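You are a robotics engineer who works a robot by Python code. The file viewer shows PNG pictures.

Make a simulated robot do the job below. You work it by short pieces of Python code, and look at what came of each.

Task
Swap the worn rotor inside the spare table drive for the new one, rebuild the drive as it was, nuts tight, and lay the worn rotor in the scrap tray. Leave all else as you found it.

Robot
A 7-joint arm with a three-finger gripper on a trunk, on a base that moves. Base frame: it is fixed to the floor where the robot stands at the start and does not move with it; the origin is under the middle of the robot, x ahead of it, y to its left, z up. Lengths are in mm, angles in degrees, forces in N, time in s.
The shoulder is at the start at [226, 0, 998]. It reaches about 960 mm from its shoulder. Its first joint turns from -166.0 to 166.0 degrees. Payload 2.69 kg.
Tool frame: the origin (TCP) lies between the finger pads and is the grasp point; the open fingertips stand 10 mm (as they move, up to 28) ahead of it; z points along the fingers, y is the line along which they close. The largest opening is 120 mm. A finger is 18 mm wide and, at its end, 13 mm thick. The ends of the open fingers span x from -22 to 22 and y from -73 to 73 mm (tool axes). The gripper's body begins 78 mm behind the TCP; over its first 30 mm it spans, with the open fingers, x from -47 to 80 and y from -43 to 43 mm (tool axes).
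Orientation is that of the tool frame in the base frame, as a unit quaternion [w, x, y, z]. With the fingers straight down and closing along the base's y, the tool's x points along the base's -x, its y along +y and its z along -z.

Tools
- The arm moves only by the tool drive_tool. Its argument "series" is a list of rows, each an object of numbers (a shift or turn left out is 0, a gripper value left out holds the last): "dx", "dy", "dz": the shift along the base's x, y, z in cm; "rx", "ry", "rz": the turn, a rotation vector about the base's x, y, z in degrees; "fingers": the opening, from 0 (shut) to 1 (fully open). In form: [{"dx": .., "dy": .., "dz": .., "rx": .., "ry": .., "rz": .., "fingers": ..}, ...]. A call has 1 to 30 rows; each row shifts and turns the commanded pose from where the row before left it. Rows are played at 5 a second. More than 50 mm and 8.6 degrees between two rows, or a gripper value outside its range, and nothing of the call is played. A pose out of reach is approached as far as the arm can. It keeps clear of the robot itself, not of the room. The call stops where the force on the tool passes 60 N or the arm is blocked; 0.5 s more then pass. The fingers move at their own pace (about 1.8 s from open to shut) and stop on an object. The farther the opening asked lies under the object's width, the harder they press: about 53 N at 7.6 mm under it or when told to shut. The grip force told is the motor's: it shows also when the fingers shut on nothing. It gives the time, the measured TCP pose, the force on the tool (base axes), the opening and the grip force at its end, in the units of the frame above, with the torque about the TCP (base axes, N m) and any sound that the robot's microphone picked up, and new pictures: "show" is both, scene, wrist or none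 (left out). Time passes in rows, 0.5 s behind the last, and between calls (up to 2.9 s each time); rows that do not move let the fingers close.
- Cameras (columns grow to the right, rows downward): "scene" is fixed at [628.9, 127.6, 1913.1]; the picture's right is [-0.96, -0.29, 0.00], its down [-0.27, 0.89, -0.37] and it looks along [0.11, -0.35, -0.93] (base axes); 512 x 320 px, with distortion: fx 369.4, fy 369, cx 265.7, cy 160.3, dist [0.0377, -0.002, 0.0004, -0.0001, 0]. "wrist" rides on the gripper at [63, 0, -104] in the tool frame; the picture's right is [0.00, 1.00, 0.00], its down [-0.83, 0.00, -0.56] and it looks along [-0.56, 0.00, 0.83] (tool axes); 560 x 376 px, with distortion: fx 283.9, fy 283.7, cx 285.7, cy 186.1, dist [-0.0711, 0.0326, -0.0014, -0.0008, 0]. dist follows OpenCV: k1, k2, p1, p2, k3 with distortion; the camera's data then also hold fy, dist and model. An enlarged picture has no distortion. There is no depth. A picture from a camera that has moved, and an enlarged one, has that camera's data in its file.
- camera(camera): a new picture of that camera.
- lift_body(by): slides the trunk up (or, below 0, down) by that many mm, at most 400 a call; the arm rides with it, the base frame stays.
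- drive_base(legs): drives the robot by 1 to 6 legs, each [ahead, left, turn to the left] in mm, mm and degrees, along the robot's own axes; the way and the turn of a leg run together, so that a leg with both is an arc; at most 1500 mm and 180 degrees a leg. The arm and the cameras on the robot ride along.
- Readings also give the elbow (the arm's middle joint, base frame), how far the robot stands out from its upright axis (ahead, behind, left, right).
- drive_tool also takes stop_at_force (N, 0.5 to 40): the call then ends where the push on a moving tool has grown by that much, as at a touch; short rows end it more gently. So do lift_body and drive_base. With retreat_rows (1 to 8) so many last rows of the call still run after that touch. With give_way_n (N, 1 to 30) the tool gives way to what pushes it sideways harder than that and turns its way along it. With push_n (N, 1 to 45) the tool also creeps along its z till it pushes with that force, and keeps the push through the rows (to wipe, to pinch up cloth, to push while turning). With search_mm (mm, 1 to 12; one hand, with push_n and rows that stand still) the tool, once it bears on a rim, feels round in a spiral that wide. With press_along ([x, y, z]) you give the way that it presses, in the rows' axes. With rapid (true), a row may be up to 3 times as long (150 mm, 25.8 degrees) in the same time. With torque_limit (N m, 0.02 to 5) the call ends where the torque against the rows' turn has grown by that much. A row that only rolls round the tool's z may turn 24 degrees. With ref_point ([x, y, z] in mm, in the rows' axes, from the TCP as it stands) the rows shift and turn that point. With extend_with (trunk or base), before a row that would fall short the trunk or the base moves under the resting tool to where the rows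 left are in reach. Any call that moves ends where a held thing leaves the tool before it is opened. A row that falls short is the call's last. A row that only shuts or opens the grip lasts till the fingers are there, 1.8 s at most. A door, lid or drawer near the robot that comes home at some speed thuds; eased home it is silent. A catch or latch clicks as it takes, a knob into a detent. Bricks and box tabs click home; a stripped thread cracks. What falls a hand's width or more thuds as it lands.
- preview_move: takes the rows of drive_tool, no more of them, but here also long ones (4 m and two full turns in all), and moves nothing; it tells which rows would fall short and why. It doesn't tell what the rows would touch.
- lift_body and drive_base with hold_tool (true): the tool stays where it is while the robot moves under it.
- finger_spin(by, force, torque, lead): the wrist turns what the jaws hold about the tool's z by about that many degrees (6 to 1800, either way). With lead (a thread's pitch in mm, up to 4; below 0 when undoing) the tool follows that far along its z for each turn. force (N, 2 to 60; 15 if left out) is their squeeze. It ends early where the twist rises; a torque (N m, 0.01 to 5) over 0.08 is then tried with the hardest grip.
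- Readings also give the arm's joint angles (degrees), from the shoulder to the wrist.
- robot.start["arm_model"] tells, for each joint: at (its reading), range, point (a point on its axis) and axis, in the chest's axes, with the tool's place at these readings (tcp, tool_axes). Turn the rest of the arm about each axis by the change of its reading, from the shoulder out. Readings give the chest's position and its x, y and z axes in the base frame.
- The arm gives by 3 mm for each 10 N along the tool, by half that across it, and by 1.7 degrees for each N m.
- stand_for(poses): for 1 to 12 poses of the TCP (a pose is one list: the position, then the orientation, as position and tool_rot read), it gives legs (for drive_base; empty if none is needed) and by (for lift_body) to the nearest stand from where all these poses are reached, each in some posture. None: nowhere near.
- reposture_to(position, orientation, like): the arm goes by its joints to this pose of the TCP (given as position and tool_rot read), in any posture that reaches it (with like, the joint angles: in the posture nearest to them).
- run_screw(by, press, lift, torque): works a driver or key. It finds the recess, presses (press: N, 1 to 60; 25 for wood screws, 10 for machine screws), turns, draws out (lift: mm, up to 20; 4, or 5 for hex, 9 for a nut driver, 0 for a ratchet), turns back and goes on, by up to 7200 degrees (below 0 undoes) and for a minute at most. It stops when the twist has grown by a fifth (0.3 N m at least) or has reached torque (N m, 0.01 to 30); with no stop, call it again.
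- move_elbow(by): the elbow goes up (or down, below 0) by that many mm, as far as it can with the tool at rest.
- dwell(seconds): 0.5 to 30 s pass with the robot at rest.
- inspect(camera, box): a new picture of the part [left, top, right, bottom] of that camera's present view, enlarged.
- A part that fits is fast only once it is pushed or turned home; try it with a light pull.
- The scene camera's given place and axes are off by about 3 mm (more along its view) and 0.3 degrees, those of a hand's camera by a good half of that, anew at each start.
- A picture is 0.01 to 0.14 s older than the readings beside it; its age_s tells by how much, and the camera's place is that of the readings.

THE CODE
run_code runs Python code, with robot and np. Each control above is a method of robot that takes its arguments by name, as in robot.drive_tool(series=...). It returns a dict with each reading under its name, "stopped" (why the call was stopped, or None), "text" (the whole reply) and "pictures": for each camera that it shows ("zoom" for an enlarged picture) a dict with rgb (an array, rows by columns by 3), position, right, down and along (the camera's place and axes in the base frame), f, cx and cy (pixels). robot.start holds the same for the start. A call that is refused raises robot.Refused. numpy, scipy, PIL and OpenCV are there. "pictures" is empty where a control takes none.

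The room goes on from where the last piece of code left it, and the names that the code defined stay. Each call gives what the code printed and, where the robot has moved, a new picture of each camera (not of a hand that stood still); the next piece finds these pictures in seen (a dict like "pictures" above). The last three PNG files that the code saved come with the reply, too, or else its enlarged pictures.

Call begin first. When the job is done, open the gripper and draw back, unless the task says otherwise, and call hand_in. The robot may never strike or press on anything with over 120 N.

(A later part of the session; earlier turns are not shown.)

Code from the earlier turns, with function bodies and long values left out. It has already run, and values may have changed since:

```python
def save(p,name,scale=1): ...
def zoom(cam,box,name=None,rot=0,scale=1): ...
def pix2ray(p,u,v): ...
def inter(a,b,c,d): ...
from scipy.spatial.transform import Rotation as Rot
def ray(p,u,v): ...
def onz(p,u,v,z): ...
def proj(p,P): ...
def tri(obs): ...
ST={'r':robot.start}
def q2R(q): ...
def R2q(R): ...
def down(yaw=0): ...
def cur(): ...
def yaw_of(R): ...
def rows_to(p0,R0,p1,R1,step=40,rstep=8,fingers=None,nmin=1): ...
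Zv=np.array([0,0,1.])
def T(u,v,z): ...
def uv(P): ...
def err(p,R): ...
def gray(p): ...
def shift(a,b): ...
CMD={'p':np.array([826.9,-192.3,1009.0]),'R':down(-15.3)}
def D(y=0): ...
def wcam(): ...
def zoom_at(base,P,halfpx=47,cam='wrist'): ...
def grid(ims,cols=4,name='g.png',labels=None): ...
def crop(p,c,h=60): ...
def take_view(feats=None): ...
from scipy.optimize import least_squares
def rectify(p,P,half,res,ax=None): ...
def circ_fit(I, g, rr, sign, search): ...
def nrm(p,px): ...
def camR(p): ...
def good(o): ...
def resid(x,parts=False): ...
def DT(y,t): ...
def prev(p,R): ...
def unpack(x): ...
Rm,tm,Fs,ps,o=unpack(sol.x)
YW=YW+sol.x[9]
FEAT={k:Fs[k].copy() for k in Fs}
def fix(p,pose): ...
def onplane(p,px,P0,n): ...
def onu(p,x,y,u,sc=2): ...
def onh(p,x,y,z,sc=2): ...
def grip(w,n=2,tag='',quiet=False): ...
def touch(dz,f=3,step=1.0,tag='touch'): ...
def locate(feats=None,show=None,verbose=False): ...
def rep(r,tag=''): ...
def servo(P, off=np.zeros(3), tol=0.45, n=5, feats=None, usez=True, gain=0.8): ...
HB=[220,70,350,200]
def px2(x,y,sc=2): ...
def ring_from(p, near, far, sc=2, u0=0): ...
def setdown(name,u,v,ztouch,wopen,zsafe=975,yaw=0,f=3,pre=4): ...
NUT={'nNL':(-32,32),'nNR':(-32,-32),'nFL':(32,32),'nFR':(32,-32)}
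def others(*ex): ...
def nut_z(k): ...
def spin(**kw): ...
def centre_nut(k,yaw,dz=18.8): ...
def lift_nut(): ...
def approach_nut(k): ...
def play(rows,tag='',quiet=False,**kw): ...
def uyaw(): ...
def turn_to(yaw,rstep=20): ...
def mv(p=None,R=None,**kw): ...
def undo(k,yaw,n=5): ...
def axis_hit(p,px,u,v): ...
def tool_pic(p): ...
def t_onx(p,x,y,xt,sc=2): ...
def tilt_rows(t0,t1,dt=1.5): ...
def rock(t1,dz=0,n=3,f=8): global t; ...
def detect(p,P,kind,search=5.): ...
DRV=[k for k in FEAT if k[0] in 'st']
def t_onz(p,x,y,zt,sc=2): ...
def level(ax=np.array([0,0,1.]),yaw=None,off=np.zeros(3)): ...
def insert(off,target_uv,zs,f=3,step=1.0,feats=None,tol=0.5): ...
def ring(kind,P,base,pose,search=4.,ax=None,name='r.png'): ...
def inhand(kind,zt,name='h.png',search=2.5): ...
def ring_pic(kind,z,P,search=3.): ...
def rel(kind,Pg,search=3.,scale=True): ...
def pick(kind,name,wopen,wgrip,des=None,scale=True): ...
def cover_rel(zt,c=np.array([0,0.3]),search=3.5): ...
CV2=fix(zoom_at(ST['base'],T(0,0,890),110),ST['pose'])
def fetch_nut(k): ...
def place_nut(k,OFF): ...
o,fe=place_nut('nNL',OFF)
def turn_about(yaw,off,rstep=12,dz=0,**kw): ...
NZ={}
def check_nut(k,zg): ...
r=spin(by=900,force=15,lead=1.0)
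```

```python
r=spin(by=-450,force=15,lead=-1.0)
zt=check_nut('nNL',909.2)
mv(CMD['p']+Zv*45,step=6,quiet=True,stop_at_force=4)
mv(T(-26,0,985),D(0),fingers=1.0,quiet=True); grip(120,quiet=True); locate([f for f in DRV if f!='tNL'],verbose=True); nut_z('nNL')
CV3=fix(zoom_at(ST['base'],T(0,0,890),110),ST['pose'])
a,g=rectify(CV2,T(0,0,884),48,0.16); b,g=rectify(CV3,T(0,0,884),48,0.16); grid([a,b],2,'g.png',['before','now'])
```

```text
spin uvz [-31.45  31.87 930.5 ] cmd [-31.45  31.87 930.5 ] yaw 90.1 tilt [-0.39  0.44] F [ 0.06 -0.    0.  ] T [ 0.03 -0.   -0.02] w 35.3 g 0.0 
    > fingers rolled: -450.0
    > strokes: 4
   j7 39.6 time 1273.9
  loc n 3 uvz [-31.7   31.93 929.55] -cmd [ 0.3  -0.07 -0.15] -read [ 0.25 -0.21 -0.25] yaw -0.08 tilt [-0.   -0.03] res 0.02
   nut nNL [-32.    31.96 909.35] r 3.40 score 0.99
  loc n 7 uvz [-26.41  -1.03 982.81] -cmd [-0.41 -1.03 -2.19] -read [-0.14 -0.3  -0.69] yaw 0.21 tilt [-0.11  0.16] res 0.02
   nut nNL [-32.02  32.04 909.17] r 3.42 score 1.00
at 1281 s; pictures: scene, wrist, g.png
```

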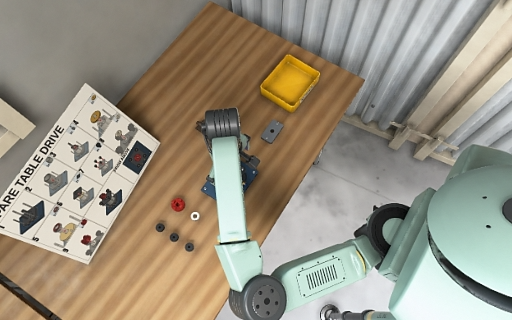

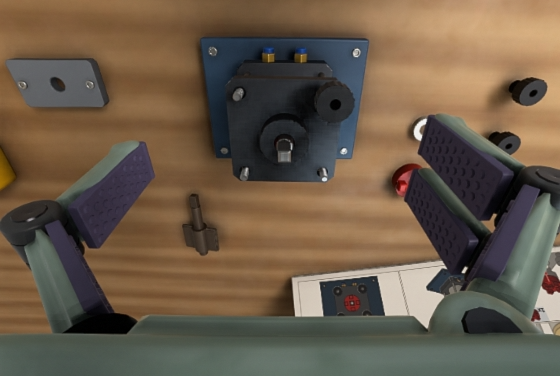

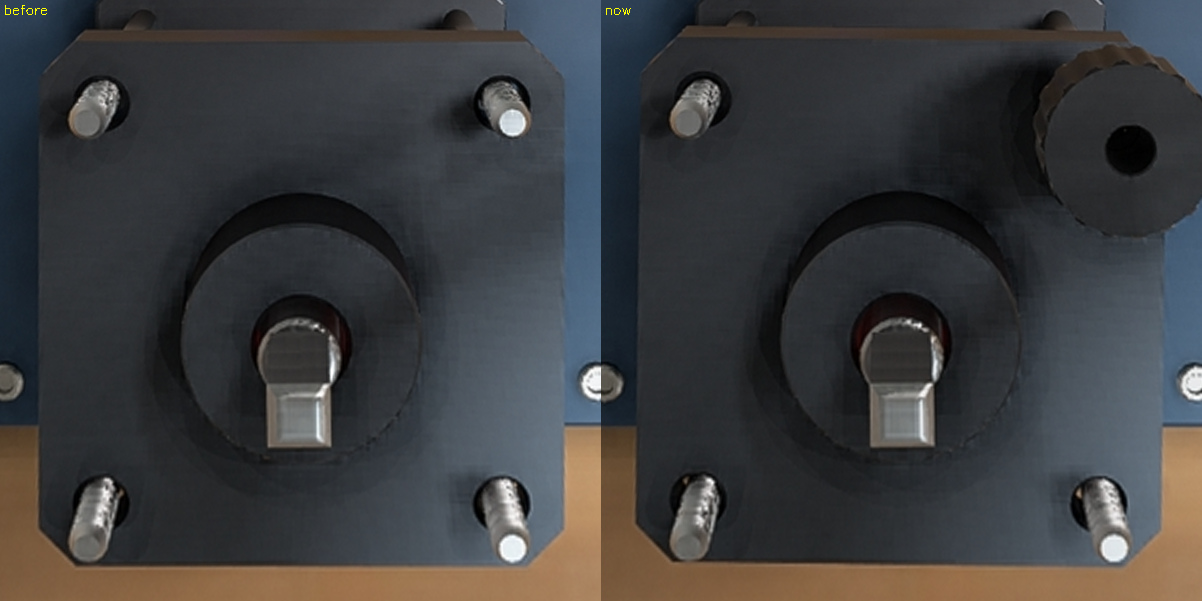

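```python
FEAT.pop('tNL'); 
def run_down(k,o,goal=909.2):
    r=turn_about(180,o,quiet=True)
    r=play([{'dz':-0.05}]*2+[{'dx':0}]*2)
    r=spin(by=900,force=15,lead=1.0)
    zt=check_nut(k,910.2)
    if not(909.6<zt<911.2) or r['stopped']: print('UNEXPECTED'); return False
    turn_to(180,16)
    r=spin(by=float(round((zt-goal)*360)),force=15,lead=1.0)
    zt=check_nut(k,goal); return True
OFF=fetch_nut('nFR')
o,fe=place_nut('nFR',OFF)
save(zoom('wrist',HB),'a.png',2)
p,R=ST['pose']; ztop=(p+R.apply(o))[2]
if 912.3<ztop<914.3: ok=run_down('nFR',o)
print(ST['r']['elbow'],ST['r']['joint angles'])
```

```text
rel nut [ 0.91 -0.26 22.1 ] r 3.702 s 0.99 e 0.013
  rel nut [ 0.34  0.33 20.5 ] r 3.687 s 0.99 e 0.010
 uvz [ 88.29 235.47 845.4 ] cmd [ 89.09 234.34 845.8 ] yaw -0.0 tilt [-0.13  0.1 ] F [ 0.04 -0.07  0.29] T [ 0.01 -0.01  0.03] w 24.6 g 24.6 
  rel nut [ 0.34  0.65 20.5 ] r 3.701 s 0.94 e 0.010
  rel nut [ 0.33  0.65 20.5 ] r 3.696 s 0.94 e 0.016
 uvz [ 89.65 234.29 856.9 ] cmd [ 89.09 234.34 857.8 ] yaw -0.0 tilt [-0.13  0.1 ] F [ 0.14 -0.05 -0.47] T [-0.02 -0.01  0.02] w 24.6 g 24.1 
  loc n 2 uvz [ 33.99 -31.98 950.31] -cmd [ 1.99  0.02 -1.69] -read [-0.46 -0.43 -0.89] yaw -0.09 tilt [-0.19  0.12] res 0.02
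  levelled by [-0.17 -0.15  0.09]
  rel nut [ 0.49  0.54 20.5 ] r 3.455 s 0.94 e 0.045
  servo n 2 err [ 0.25 -0.42 -6.2 ] yaw -0.10 tilt [ 0.2  -0.15]
  servo n 2 err [ 0.17 -0.36 -0.47] yaw -0.08 tilt [ 0.1 -0.2]
  at [ 32.66 -32.9  921.27] n 2 F [ 0.02 -0.01  0.26] w 24.6 g 24.2
  at [ 31.61 -31.2  919.1 ] n 2 F [ 0.32  0.24 -0.5 ] w 24.6 g 24.1
  at [ 31.23 -31.61 916.47] n 2 F [ 0.09  0.19 -0.31] w 24.6 g 23.9
 uvz [ 32.85 -31.79 934.3 ] cmd [ 32.5  -32.52 935.23] yaw -0.0 tilt [ 0.03 -0.23] F [-3.77 -0.97 -1.23] T [ 0.01  0.05 -0.02] w 24.6 g 24.5 STOP stopped in row 6: the force on the tool changed by as much as was asked; the commanded pose now lies on the row's line, as far along as the tool got
  at [ 31.81 -32.   913.5 ] n 2 F [-3.77 -0.97 -1.23] w 24.6 g 24.5
 uvz [ 32.55 -32.19 934.2 ] cmd [ 31.54 -31.6  934.23] yaw 179.8 tilt [0.31 0.27] F [-0.7   0.37 -0.18] T [-0.01  0.01 -0.16] w 24.1 g 24.3 
spin uvz [ 32.16 -32.29 931.2 ] cmd [ 32.16 -32.29 931.2 ] yaw -0.4 tilt [ 0.11 -0.8 ] F [-0.16  0.03 -0.33] T [-0.03  0.06 -0.02] w 37.0 g 0.0 
    > fingers rolled: 900.0
    > strokes: 6
   j7 128.5 time 1358.2
  loc n 1 uvz [ 31.89 -31.74 930.87] -cmd [-0.11  0.26  0.17] -read [-0.02  0.41  0.17] yaw -0.52 tilt [0.1  0.14] res 0.00
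   nut nFR [ 32.   -32.08 910.14] r 3.43 score 0.97
spin uvz [ 31.63 -32.64 929.9 ] cmd [ 31.63 -32.64 929.9 ] yaw 19.9 tilt [-0.44 -0.14] F [ 0.11 -0.28 -0.52] T [ 0.   -0.01 -0.02] w 35.7 g 0.0 
    > fingers rolled: 340.0
    > strokes: 3
   j7 108.3 time 1379.7
  loc n 1 uvz [ 31.66 -32.22 930.37] -cmd [-0.34 -0.22  0.67] -read [ 0.08 -0.9  -0.33] yaw 0.18 tilt [ 0.   -0.01] res 0.01
   nut nFR [ 32.   -32.03 909.47] r 3.44 score 0.97
[693.4, 78.7, 1096.6] [-52.3, 104.8, 77.5, 99.6, 73.1, 99.4, 129.4]
at 1382 s; pictures: scene, wrist, g.png, a.png
```

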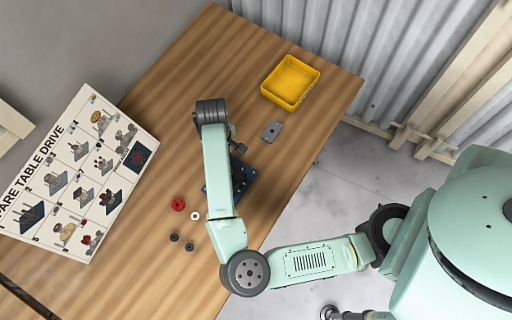

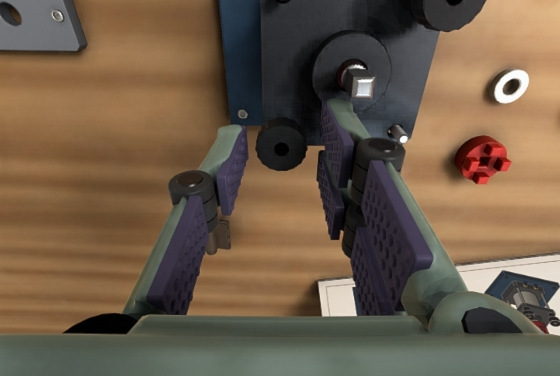

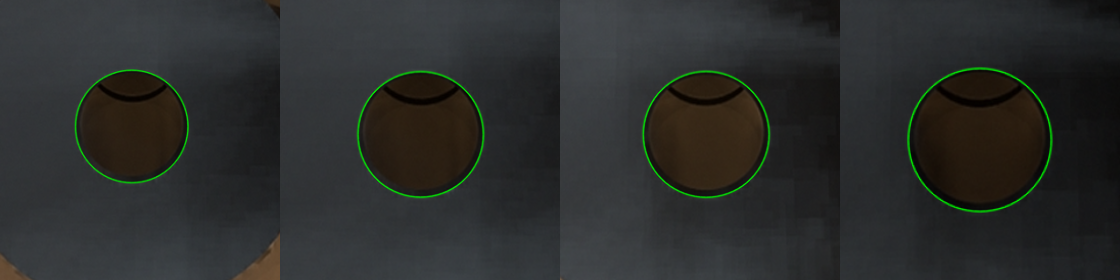

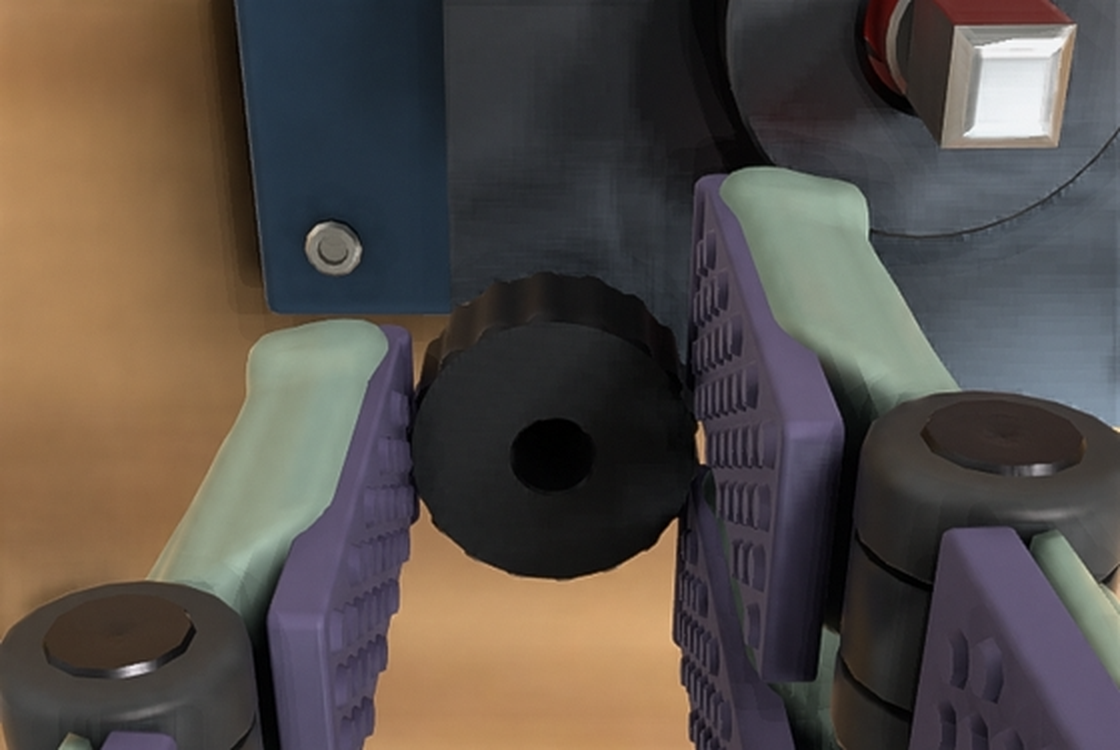

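```python
FEAT.pop('tFR')
def leave_nut():
    r=mv(CMD['p']+Zv*42,step=6,quiet=True,stop_at_force=4); assert not r['stopped']
def run_down(k,o,goal=909.25):
    r=play([{'dz':-0.05}]*2+[{'dx':0}]*2)
    r=spin(by=900,force=15,lead=1.0)
    zt=check_nut(k,910.2)
    if not(909.6<zt<911.2) or r['stopped']: print('UNEXPECTED'); return False
    turn_to(180,16)
    r=spin(by=float(round((zt-goal)*360)),force=15,lead=1.0)
    zt=check_nut(k,goal); return True
leave_nut()
OFF=fetch_nut('nNR')
o,fe=place_nut('nNR',OFF)
save(zoom('wrist',HB),'a.png',2)
p,R=ST['pose']; ztop=(p+R.apply(o))[2]
if 912.3<ztop<914.3: ok=run_down('nNR',o)
print(ST['r']['elbow'],ST['r']['joint angles'])
```

```text
rel nut [ 0.11 -1.07 25.7 ] r 3.705 s 0.99 e 0.012
  rel nut [ 0.67  1.37 21.5 ] r 3.706 s 0.95 e 0.016
  rel nut [ 0.94  0.39 18.9 ] r 3.646 s 0.95 e 0.013
  rel nut [-0.05  0.95 21.1 ] r 3.653 s 0.98 e 0.012
  rel nut [-0.09 -0.47 20.8 ] r 3.670 s 0.98 e 0.012
 uvz [-19.95 235.92 845.7 ] cmd [-21.28 234.67 845.3 ] yaw 0.1 tilt [ 0.26 -0.2 ] F [0.33 0.03 0.07] T [-0.03 -0.01 -0.01] w 24.2 g 20.3 
  rel nut [-0.29  0.57 20.8 ] r 3.685 s 0.88 e 0.012
  rel nut [-0.29  0.56 20.8 ] r 3.682 s 0.93 e 0.011
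 uvz [-20.34 233.95 857.1 ] cmd [-21.28 234.67 857.3 ] yaw 0.1 tilt [ 0.24 -0.08] F [ 0.71  0.26 -0.1 ] T [-0.03 -0.02  0.  ] w 24.2 g 19.9 
  loc n 2 uvz [-30.73 -30.39 952.43] -cmd [1.27 1.61 0.43] -read [-0.76 -0.62  0.43] yaw 0.11 tilt [ 0.23 -0.22] res 0.01
  levelled by [ 0.27  0.17 -0.11]
  rel nut [-0.14  0.54 20.8 ] r 3.378 s 0.96 e 0.021
  servo n 2 err [-0.89 -2.14 -6.39] yaw -0.14 tilt [0.09 0.02]
  servo n 2 err [-1.03  0.97  0.38] yaw -0.10 tilt [0.09 0.02]
  servo n 2 err [-0.34  0.03 -0.78] yaw -0.14 tilt [ 0.12 -0.06]
  at [-31.57 -31.54 921.4 ] n 2 F [ 0.15  0.11 -0.28] w 24.2 g 20.5
  at [-32.58 -31.87 919.05] n 2 F [ 0.03 -0.04 -0.11] w 24.2 g 20.3
  at [-31.92 -31.34 917.15] n 2 F [-0.06 -0.64 -0.63] w 24.2 g 20.8
 uvz [-32.18 -32.25 935.2 ] cmd [-33.47 -33.56 935.38] yaw -0.0 tilt [0.11 0.02] F [-0.52 -0.35 -0.2 ] T [ 0.    0.02 -0.02] w 24.2 g 19.7 STOP stopped in row 5: the force on the tool changed by as much as was asked; the commanded pose now lies on the row's line, as far along as the tool got
  at [-32.34 -31.89 913.93] n 2 F [-0.52 -0.35 -0.2 ] w 24.2 g 19.7
 uvz [-32.18 -32.25 935.2 ] cmd [-33.47 -33.56 934.38] yaw -0.0 tilt [0.11 0.02] F [ 0.12  0.09 -0.22] T [ 0.04 -0.03  0.01] w 24.2 g 19.9 
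spin uvz [-30.83 -31.88 931.2 ] cmd [-30.83 -31.88 931.2 ] yaw -0.6 tilt [ 0.36 -0.07] F [-0.1   0.05 -0.13] T [-0.01 -0.    0.02] w 35.7 g 0.1 
    > fingers rolled: 900.0
    > strokes: 6
   j7 120.3 time 1469.9
  loc n 2 uvz [-32.18 -33.3  931.58] -cmd [-0.18 -1.3   0.88] -read [ 0.43 -0.72 -0.12] yaw -0.72 tilt [-0.49  0.17] res 0.01
   nut nNR [-32.   -32.13 910.66] r 3.40 score 0.99
spin uvz [-31.94 -32.39 929.3 ] cmd [-31.94 -32.39 929.3 ] yaw 31.7 tilt [ 0.18 -0.42] F [ 0.03  0.09 -0.15] T [-0.02  0.03  0.  ] w 36.9 g 0.1 
    > fingers rolled: 508.0
    > strokes: 4
   j7 88.7 time 1501.1
  loc n 2 uvz [-32.12 -32.45 929.37] -cmd [-0.12 -0.45 -0.38] -read [-0.76 -0.63  0.17] yaw 0.07 tilt [-0.17  0.3 ] res 0.01
   nut nNR [-32.   -32.25 909.  ] r 3.38 score 0.99
[668.9, 111.0, 1093.8] [-59.1, 104.9, 73.2, 112.3, 69.6, 99.5, 122.9]
at 1503 s; pictures: scene, wrist, g.png, a.png
```

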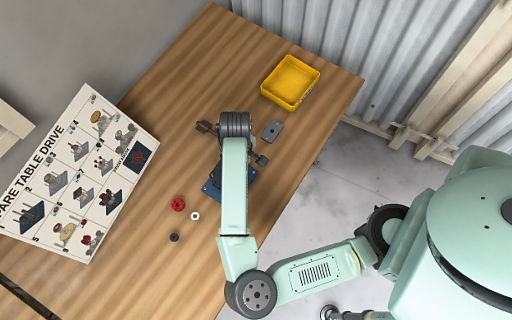

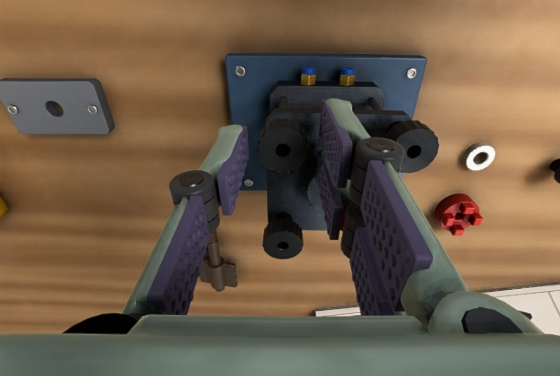

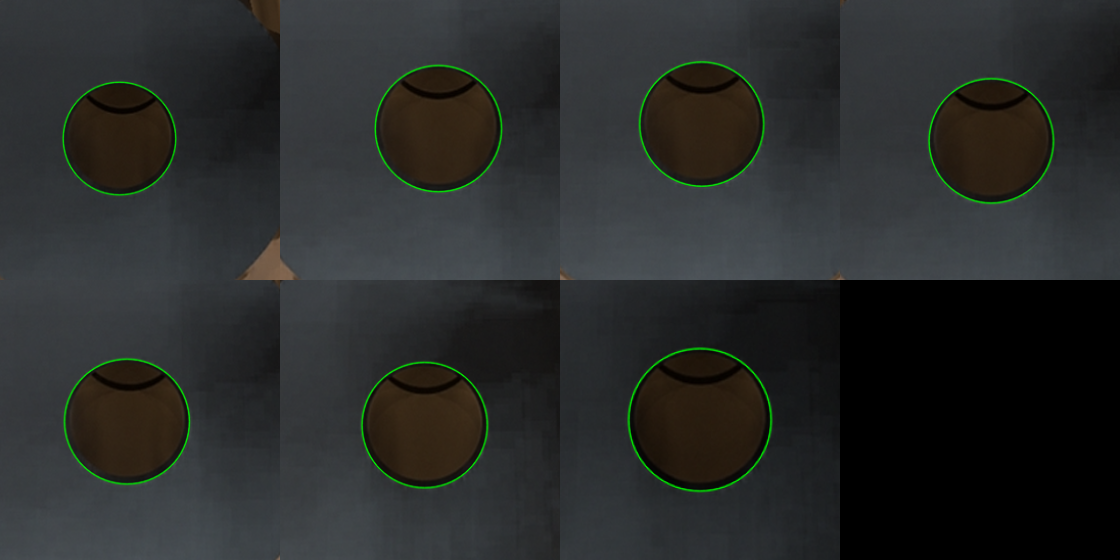

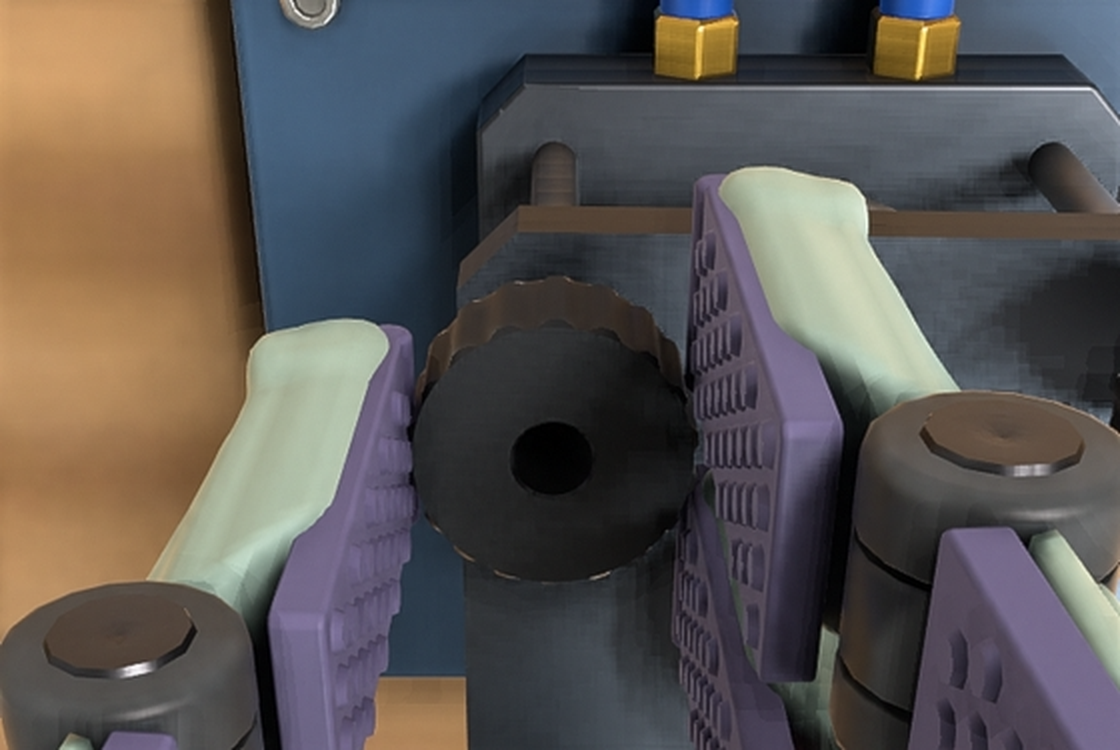

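```python
FEAT.pop('tNR')
leave_nut()
def survey(keys,views=((-45,0,980,0),(-22,0,985,0))):
    out={k:[] for k in keys}
    for (u,v,z,y) in views:
        mv(T(u,v,z),D(y),fingers=1.0,quiet=True); grip(120,quiet=True); locate([f for f in FEAT if f[0] in 'st'],verbose=True)
        for k in keys: out[k].append(nut_z(k))
    return {k:float(np.mean(v)) for k,v in out.items()}
H=survey(['nNL','nFR','nNR']); print(H)
for k in H: FEAT[k]=T(*NUT[k],H[k])
OFF=fetch_nut('nFL')
o,fe=place_nut('nFL',OFF)
save(zoom('wrist',HB),'a.png',2)
p,R=ST['pose']; ztop=(p+R.apply(o))[2]
if 912.3<ztop<914.3: ok=run_down('nFL',o,909.3)
print(ST['r']['elbow'],ST['r']['joint angles'])
```

```text
loc n 5 uvz [-47.5   -1.07 980.92] -cmd [-2.5  -1.07  0.92] -read [-0.63 -0.14  0.32] yaw 0.29 tilt [0.02 0.14] res 0.03
   nut nNL [-32.03  32.08 909.61] r 3.39 score 1.00
   nut nFR [ 32.01 -31.95 909.4 ] r 3.35 score 1.00
   nut nNR [-31.99 -31.96 908.79] r 3.37 score 1.00
  loc n 5 uvz [-24.17  -1.49 984.93] -cmd [-2.17 -1.49 -0.07] -read [-0.3  -0.7  -0.67] yaw 0.30 tilt [0.   0.16] res 0.02
   nut nNL [-32.03  32.05 909.6 ] r 3.42 score 1.00
   nut nFR [ 32.01 -31.97 909.4 ] r 3.37 score 1.00
   nut nNR [-31.97 -31.94 908.9 ] r 3.39 score 0.99
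{'nNL': 909.606045669476, 'nFR': 909.4011133079777, 'nNR': 908.8453644422768}
  rel nut [ 0.83  0.56 23.3 ] r 3.675 s 0.99 e 0.011
  rel nut [-0.38 -0.35 20.  ] r 3.673 s 0.99 e 0.009
 uvz [ 34.7  236.41 844.9 ] cmd [ 34.17 235.16 844.5 ] yaw 0.2 tilt [ 0.13 -0.1 ] F [-0.22  0.12  0.18] T [ 0.01  0.   -0.02] w 24.1 g 19.6 
  rel nut [-0.49  0.55 20.  ] r 3.688 s 0.92 e 0.013
  rel nut [-0.49  0.56 20.  ] r 3.682 s 0.94 e 0.009
 uvz [ 34.81 236.76 857.3 ] cmd [ 34.17 235.16 856.5 ] yaw 0.2 tilt [ 0.13 -0.1 ] F [ 0.4  -0.17 -0.57] T [ 0.04  0.02 -0.03] w 24.1 g 20.0 
  loc n 1 uvz [ 33.48  32.36 951.05] -cmd [ 1.48  0.36 -0.95] -read [ 0.06 -0.55  0.25] yaw 0.18 tilt [ 0.13 -0.11] res 0.00
  levelled by [ 0.14  0.1  -0.18]
  rel nut [-0.33  0.53 20.  ] r 3.393 s 0.96 e 0.021
  servo n 1 err [-1.75 -1.02 -6.03] yaw 0.18 tilt [-0.14  0.2 ]
  servo n 1 err [ 0.12 -0.24 -2.36] yaw 0.18 tilt [-0.14  0.21]
  servo n 1 err [ 0.02 -0.14 -0.3 ] yaw 0.18 tilt [-0.15  0.22]
  at [ 30.66  32.32 921.49] n 1 F [-0.39  0.2  -0.37] w 24.5 g 20.4
  at [ 31.67  31.07 918.92] n 1 F [ 0.08  0.75 -0.08] w 24.5 g 19.4
  at [ 31.76  32.5  916.7 ] n 1 F [-0.24  0.14 -0.27] w 24.5 g 19.8
  at [ 31.32  32.69 915.28] n 1 F [-0.37 -0.15  0.15] w 24.5 g 19.8
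 uvz [ 31.46  31.74 933.5 ] cmd [ 31.82  31.07 933.58] yaw 0.3 tilt [-0.16  0.32] F [-0.16 -1.29  1.  ] T [-0.02  0.    0.04] w 24.5 g 19.0 STOP stopped in row 3: the force on the tool changed by as much as was asked; the commanded pose now lies on the row's line, as far along as the tool got
  at [ 31.61  31.94 913.66] n 1 F [-0.16 -1.29  1.  ] w 24.5 g 19.0
 uvz [ 31.36  31.71 933.5 ] cmd [ 31.82  31.07 932.58] yaw 0.3 tilt [-0.16  0.32] F [ 1.09 -1.6   2.94] T [-0.06  0.   -0.05] w 24.5 g 19.6 
spin uvz [ 32.22  31.23 930.3 ] cmd [ 32.22  31.23 930.3 ] yaw -0.0 tilt [ 1.07 -0.2 ] F [-0.05 -0.18 -0.37] T [-0.01  0.01  0.  ] w 35.9 g 0.1 
    > fingers rolled: 900.0
    > strokes: 6
   j7 135.6 time 1591.5
  loc n 1 uvz [ 32.56  32.29 931.24] -cmd [0.56 0.29 0.54] -read [0.19 0.09 0.04] yaw -0.05 tilt [-0.35  0.07] res 0.00
   nut nFL [ 32.    32.13 910.51] r 3.45 score 0.96
spin uvz [ 32.4   32.83 928.5 ] cmd [ 32.4   32.83 928.5 ] yaw 105.3 tilt [ 0.65 -0.24] F [0.22 0.02 0.17] T [ 0.03 -0.02  0.01] w 35.8 g 0.0 
    > fingers rolled: 435.0
    > strokes: 4
   j7 32.4 time 1622.4
  loc n 1 uvz [ 31.15  31.43 930.23] -cmd [-0.85 -0.57  0.43] -read [-0.05  0.28 -0.17] yaw -0.41 tilt [ 0.36 -0.06] res 0.00
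   nut nFL [ 32.    31.99 908.94] r 3.41 score 0.95
[673.0, 112.2, 1092.6] [-59.0, 105.3, 77.2, 98.3, 72.9, 99.8, 137.8]
at 1626 s; pictures: scene, wrist, g.png, a.png
```

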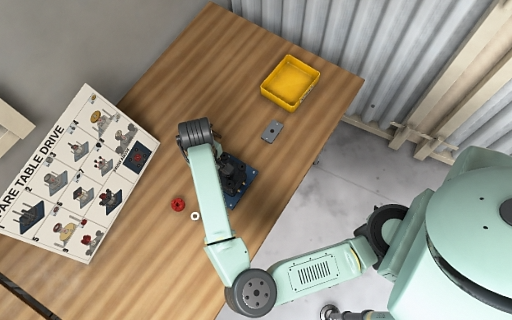

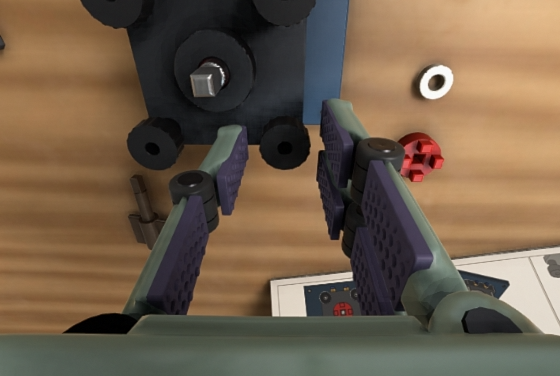

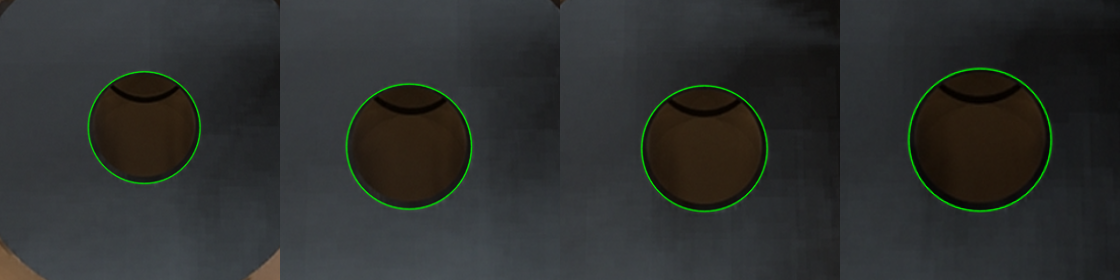

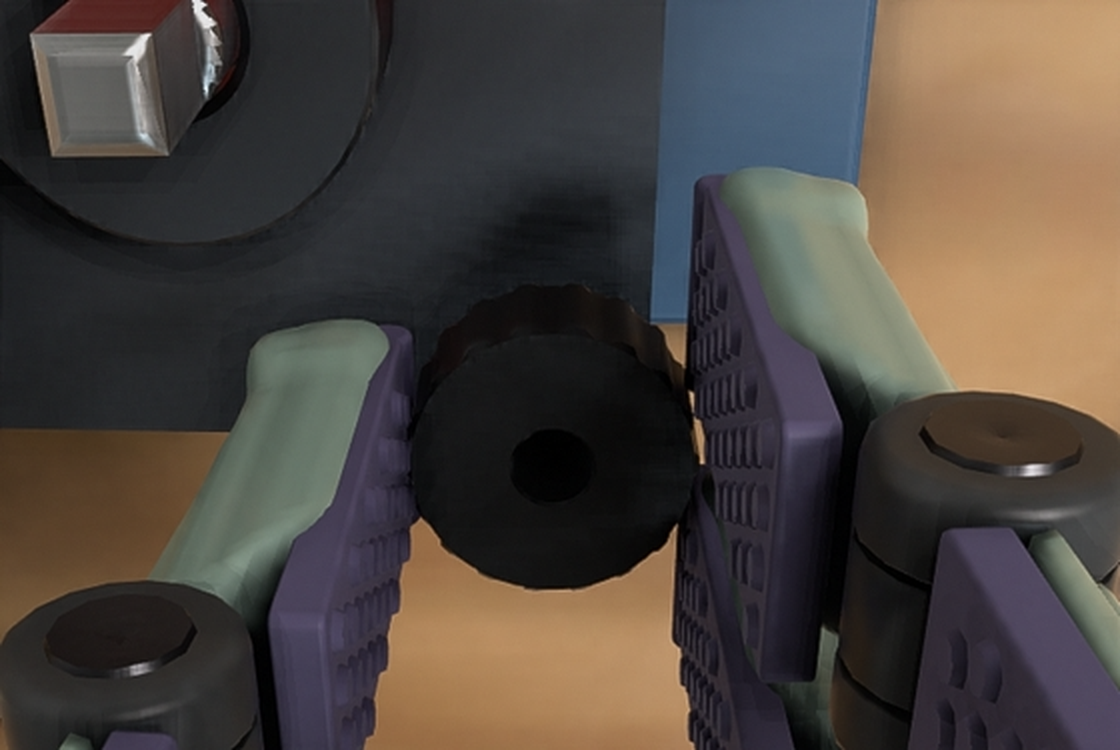

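```python
FEAT.pop('tFL'); leave_nut()
for k in NUT: FEAT[k]=T(*NUT[k],909.1)
ALL=[k for k in FEAT if k[0] in 'sn']; print(ALL)
def survey2(views=((-60,0,990,0),(-25,0,985,0),(-30,-40,1000,0),(0,-50,990,90),(25,0,985,180),(60,0,990,180))):
    VS=[]
    for (u,v,z,y) in views:
        mv(T(u,v,z),D(y),fingers=1.0,quiet=True); grip(120,quiet=True)
        pose=locate(ALL); d={'pose':cur(),'det':{}}
        for k in ALL:
            zz=zoom_at(ST['base'],FEAT[k])
            if zz is None: continue
            o=detect(fix(zz,pose),FEAT[k],k[0],2.)
            if o['score']>0.75 and o['e']<0.06 and o['r']>(3.75 if k[0]=='s' else 3.2): d['det'][k]=o['n']
        VS.append(d)
    ks=list(NUT)
    def res(x):
        a=[]
        for i,d in enumerate(VS):
            y=x[4+6*i:10+6*i]; p=d['pose'][0]+y[:3]; R=Rot.from_rotvec(np.radians(y[3:]))*d['pose'][1]; Rc=R*Rm; pc=p+R.apply(tm)
            for k,n in d['det'].items():
                P=T(*NUT[k],908.9+x[ks.index(k)]) if k in NUT else FEAT[k]
                c=Rc.inv().apply(P-pc); a+=list((c[:2]/c[2]-n)*c[2]/0.04)
            a+=list(y[:3]/0.55)+list(y[3:]/0.07)
        return np.array(a)
    s=least_squares(res,np.zeros(4+6*len(VS)),loss='soft_l1',f_scale=2); sd=np.sqrt(np.diag(np.linalg.inv(s.jac.T@s.jac)))[:4]
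    print({k:round(float(s.x[i]),2) for i,k in enumerate(ks)},'sd',sd,[len(d['det']) for d in VS],'rms',np.sqrt(np.mean(s.fun**2)))
    for i,k in enumerate(ks): FEAT[k]=T(*NUT[k],908.9+s.x[i]); NZ[k]=908.9+s.x[i]
    return s.x[:4]
dh=survey2()
```

```text
['sNR', 'sNL', 'sFR', 'sFL', 'nNL', 'nFR', 'nNR', 'nFL']
{'nNL': 0.69, 'nNR': 0.09, 'nFL': 0.25, 'nFR': 0.48} sd [0.06 0.06 0.05 0.05] [8, 8, 7, 6, 8, 8] rms 1.1400734224575444
at 1641 s; pictures: scene, wrist, 2723_zoom.png, 2724_zoom.png, 2725_zoom.png
```

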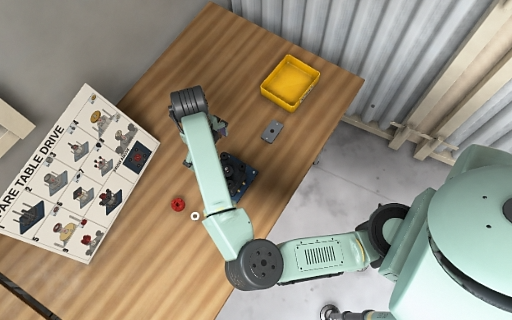

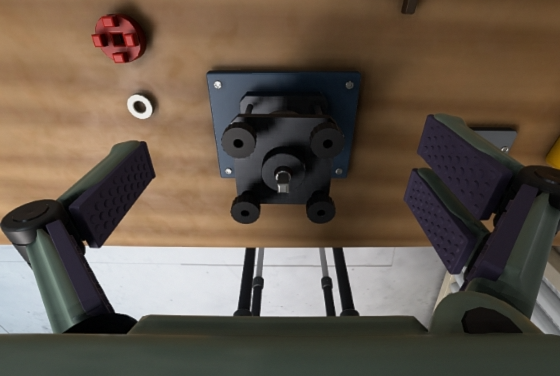

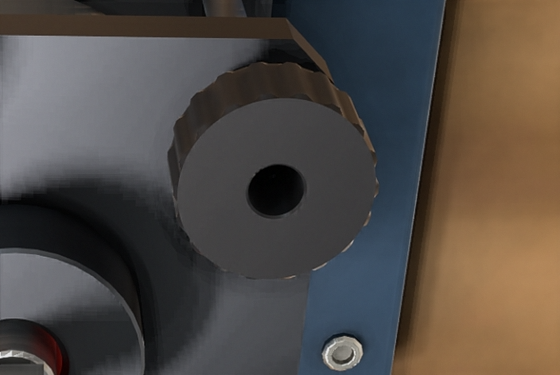

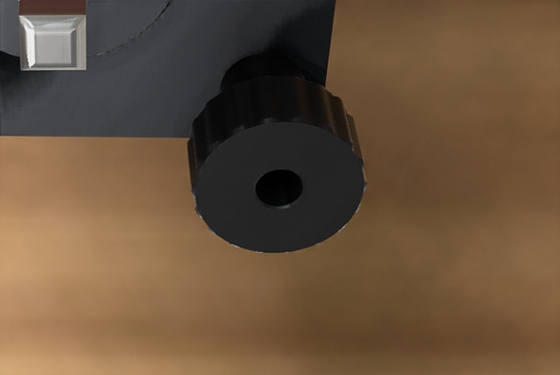

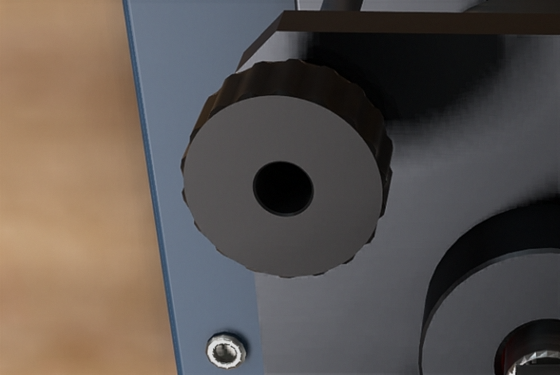

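```python
def at_nut(k,yaw=0):
    u,v=NUT[k]
    mv(T(u,v,970),D(0),fingers=35/120,quiet=True); grip(35,quiet=True)
    mv(T(u,v,948),step=8,quiet=True,stop_at_force=4)
    servo(T(u,v,948),tol=0.7,n=2,feats=ALL)
    r=mv(CMD['p']-Zv*(ST['pose'][0][2]-929.0),step=3,stop_at_force=3,hold=2,quiet=True); assert not r['stopped']
    p,R=locate(ALL); e=T(u,v,929.0)-p
    if np.hypot(e[0],e[1])>0.6: mv(CMD['p']+0.8*e,quiet=True); locate(ALL)
    print('  at nut',k,uv(ST['pose'][0]),ST['nobs'])
    if yaw: turn_to(yaw,16)
def off_nut():
    y=uyaw(); mv(None,D(y),quiet=True); leave_nut()
for k,by in (('nNL',212),('nFR',140),('nFL',55)):
    at_nut(k,min(by+20,200)); spin(by=float(by),force=15,lead=1.0); FEAT[k]=T(*NUT[k],909.0); off_nut()
dh=survey2()
```

```text
servo n 5 err [ 1.01  0.24 -1.83] yaw -0.49 tilt [-0.04  0.11]
  servo n 5 err [-0.14 -0.64 -0.56] yaw -0.53 tilt [-0.04  0.1 ]
  at nut nNL [-32.13  32.4  928.93] 5
spin uvz [-32.58  31.45 930.6 ] cmd [-32.58  31.45 930.6 ] yaw -12.4 tilt [-0.24  0.22] F [ 0.14 -0.03  0.08] T [ 0.    0.03 -0.04] w 35.5 g 0.2 
    > fingers rolled: 212.0
    > strokes: 2
   j7 140.5 time 1661.5
  servo n 3 err [-0.12 -0.69  1.73] yaw 0.15 tilt [ 0.01 -0.32]
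  servo n 3 err [ 0.18  0.69 -0.03] yaw 0.15 tilt [-0.01 -0.33]
  servo n 3 err [-0.58  0.2   0.8 ] yaw 0.16 tilt [ 0.01 -0.32]
  at nut nFR [ 31.97 -31.31 929.03] 3
spin uvz [ 33.04 -31.74 928.4 ] cmd [ 33.04 -31.74 928.4 ] yaw 20.2 tilt [0.11 0.04] F [ 0.09 -0.25 -0.05] T [-0.01 -0.02 -0.02] w 36.3 g 0.2 
    > fingers rolled: 140.0
    > strokes: 2
   j7 108.3 time 1681.4
  servo n 2 err [-1.13 -0.17 -0.21] yaw -0.17 tilt [-0.01  0.12]
  servo n 2 err [ 0.54 -0.46 -1.49] yaw -0.17 tilt [-0.01  0.11]
  servo n 2 err [ 0.42 -0.41  0.78] yaw -0.19 tilt [-0.02  0.11]
  at nut nFL [ 32.31  32.52 929.12] 2
spin uvz [ 29.66  30.72 929.  ] cmd [ 29.66  30.72 929.  ] yaw 19.9 tilt [-0.25  0.04] F [-0.02  0.39  0.09] T [0.01 0.03 0.01] w 36.3 g 0.1 
    > fingers rolled: 55.0
    > strokes: 1
   j7 117.2 time 1698.1
time: 1702.3
position: [791.6, -173.1, 994.6]
tool_rot: [0.0, 0.136, 0.991, -0.002]
contact_force: [0.9, -0.4, 0.3]
wrist_torque: [0.02, -0.01, -0.03]
grip_width: 117.6
grasp_force: 0.0
joint angles: [-65.1, 105.9, 65.0, 112.2, 64.9, 105.7, 125.9]
elbow: [641.5, 137.0, 1116.0]
joints allow a turn about the tool's z of: [50.0, -80.0]
trunk travel left (down, up): [-579.0, 34.0]
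robot x, y, heading: [176.8, -39.5, -15.5]
stands out: [676.0, 306.0, 365.0, 306.0]
chest position: [299.1, -76.6, 1002.7]
chest axes: [[0.9637, -0.267, 0.0001], [0.267, 0.9637, 0.0001], [-0.0001, 0.0, 1.0]]
Traceback (most recent call last):
  File "code89", line 8, in survey2
    mv(T(u,v,z),D(y),fingers=1.0,quiet=True); grip(120,quiet=True)
    ~~^^^^^^^^^^^^^^^^^^^^^^^^^^^^^^^^^^^^^^
  File "code36", line 22, in mv
    return _mv(p,R,**kw)
  File "code13", line 18, in mv
    r=play(rows[i:i+30],tag,quiet or i+30<len(rows),**kw)
  File "code36", line 7, in play
    print(r['text']); CMD['p'],CMD['R']=cur(); raise RuntimeError('pose not reached %s %s'%(e,a))
                                               ^^^^^^^^^^^^^^^^^^^^^^^^^^^^^^^^^^^^^^^^^^^^^^^^^^
RuntimeError: pose not reached [-3.71 -4.   -4.6 ] [ 0.23 -0.03  0.16]
at 1702 s; pictures: scene, wrist, 2839_zoom.png, 2840_zoom.png, 2841_zoom.png
```

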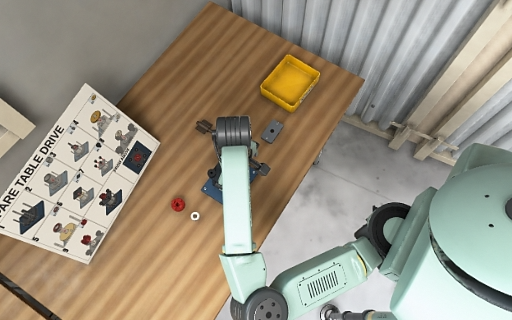

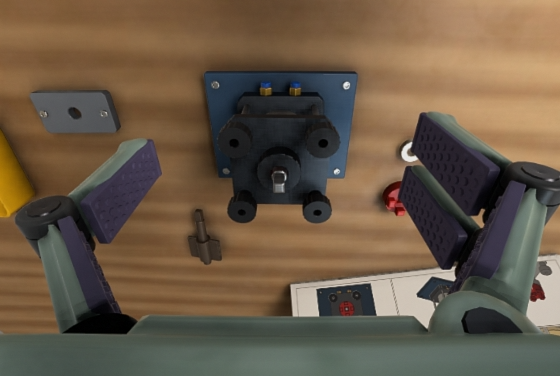

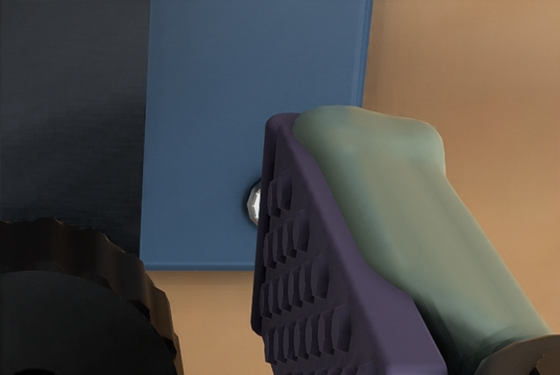

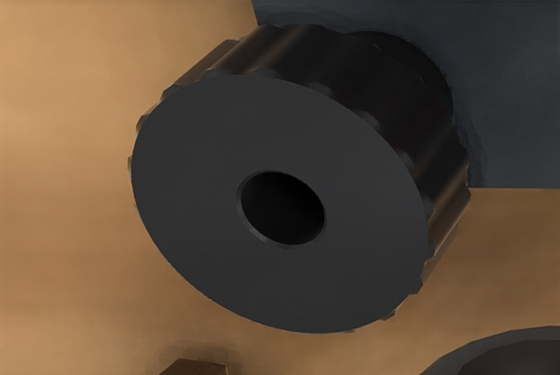

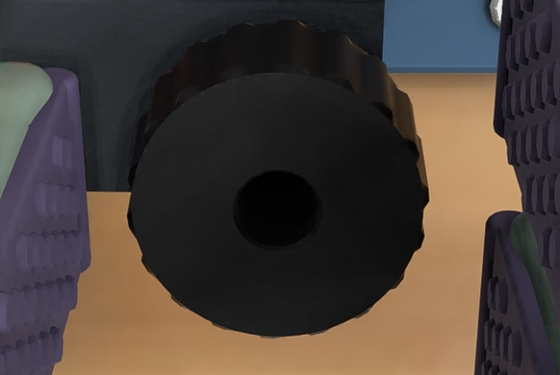

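```python
r=play([{'dx':0}]*4); 
def resync():
    p,R=locate(ALL); CMD['p'],CMD['R']=p.copy(),R
resync()
for i in range(2):
    mv(T(-60,0,990),D(0),hold=2); locate(ALL,verbose=True)
dh=survey2()
```

```text
uvz [-57.42   4.97 994.5 ] cmd [-57.49   4.85 994.6 ] yaw -0.2 tilt [ 0.03 -0.23] F [-0.35  0.29  0.13] T [ 0.04 -0.01  0.01] w 119.8 g 0.1 
 uvz [-60.46   0.19 989.6 ] cmd [-60.  -0. 990.] yaw -0.2 tilt [ 0.03 -0.23] F [-0.27 -0.2  -0.39] T [ 0.01  0.04 -0.01] w 119.8 g 0.1 
  loc n 8 uvz [-60.47  -0.35 989.82] -cmd [-0.47 -0.35 -0.18] -read [-0.02 -0.54  0.22] yaw -0.12 tilt [-0.02 -0.18] res 0.02
 uvz [-60.39   0.31 989.7 ] cmd [-60.  -0. 990.] yaw -0.2 tilt [ 0.03 -0.23] F [-0.14  0.03 -0.2 ] T [-0.03  0.   -0.01] w 119.8 g 0.1 
  loc n 8 uvz [-60.37  -0.23 989.92] -cmd [-0.37 -0.23 -0.08] -read [ 0.02 -0.54  0.22] yaw -0.09 tilt [-0.02 -0.23] res 0.02
{'nNL': 0.11, 'nNR': 0.06, 'nFL': 0.2, 'nFR': 0.1} sd [0.05 0.06 0.05 0.05] [8, 8, 7, 6, 8, 8] rms 0.739680943939187
at 1718 s; pictures: scene, wrist, 2989_zoom.png, 2990_zoom.png, 2991_zoom.png
```

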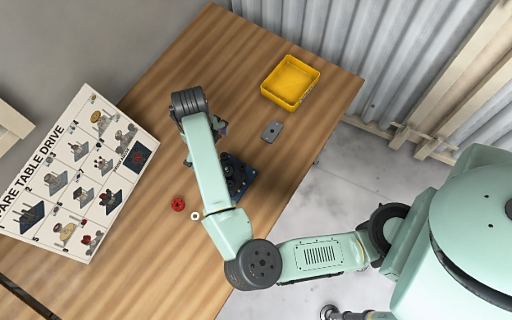

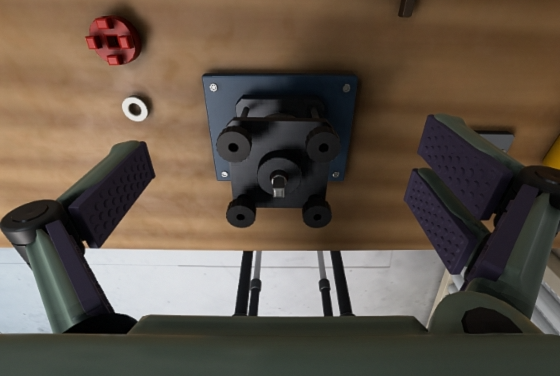

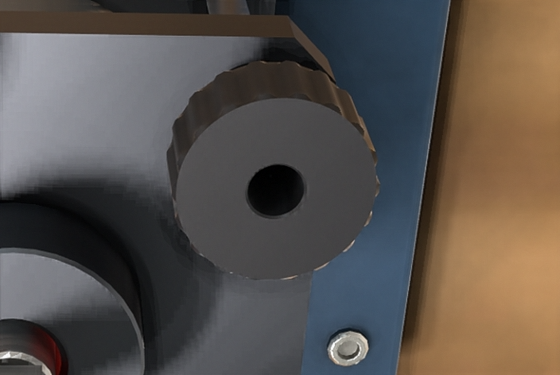

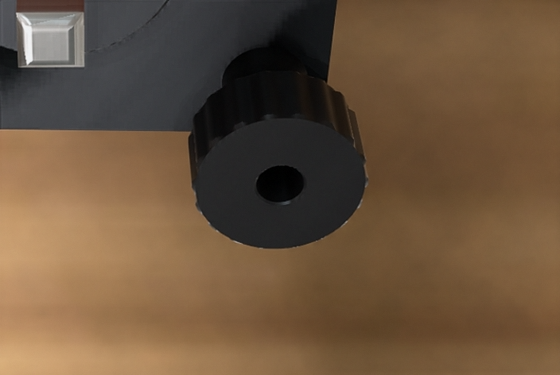

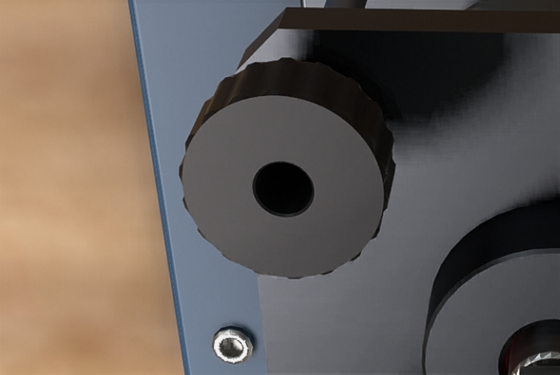

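```python
def feel(k,total,lim=0.2,stepdeg=8,y0=None,w=17):
    y0=y0 if y0 is not None else min(total+10,200)
    at_nut(k,y0); grip(29,n=1,quiet=True); r=grip(w,n=3,quiet=True); out=[]; a=0
    while a<total:
        r=play([{'rz':-stepdeg/2,'dz':-stepdeg/2/3600}]*2+[{'dx':0}]*2,quiet=True); a+=stepdeg
        F=r.get('mean force'); out.append((a,r['wrist_torque'][2]))
        print('   a',a,'yaw %.1f'%(yaw_of(cur()[1])-YW),'Tz',r['wrist_torque'][2],'F',F,'g',r['grasp_force'],[l for l in r['text'].split('\n') if 'sound' in l])
        if r['wrist_torque'][2]>lim or r['stopped']: break
    return out
out=feel('nFL',72)
```

```text
servo n 2 err [-0.21  3.53  2.76] yaw -0.18 tilt [-0.12 -0.02]
  servo n 2 err [-1.03  0.08  0.49] yaw -0.03 tilt [-0.1 -0.1]
  servo n 2 err [-1.05  0.14  0.37] yaw -0.01 tilt [-0.12  0.01]
  at nut nFL [ 32.07  31.96 929.14] 2
   a 8 yaw 74.1 Tz 0.07 F [2.41, -1.57, -0.33] g 39.7 []
   a 16 yaw 66.3 Tz 0.12 F [3.03, -0.05, 0.04] g 39.9 []
   a 24 yaw 58.3 Tz 0.09 F [0.15, -0.67, 0.22] g 39.3 []
   a 32 yaw 50.4 Tz 0.08 F [1.23, -2.67, -0.05] g 39.5 []
   a 40 yaw 42.2 Tz 0.02 F [1.14, -2.36, 2.04] g 39.4 []
   a 48 yaw 34.2 Tz 0.1 F [3.7, -3.33, 0.07] g 38.9 []
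   a 56 yaw 26.2 Tz 0.17 F [3.98, -2.15, 0.42] g 38.9 []
   a 64 yaw 18.6 Tz 0.09 F [3.43, -1.69, 0.17] g 39.1 []
   a 72 yaw 10.1 Tz 0.09 F [1.26, -2.78, 0.86] g 38.7 []
at 1738 s; pictures: scene, wrist, 3017_zoom.png, 3018_zoom.png, 3019_zoom.png
```

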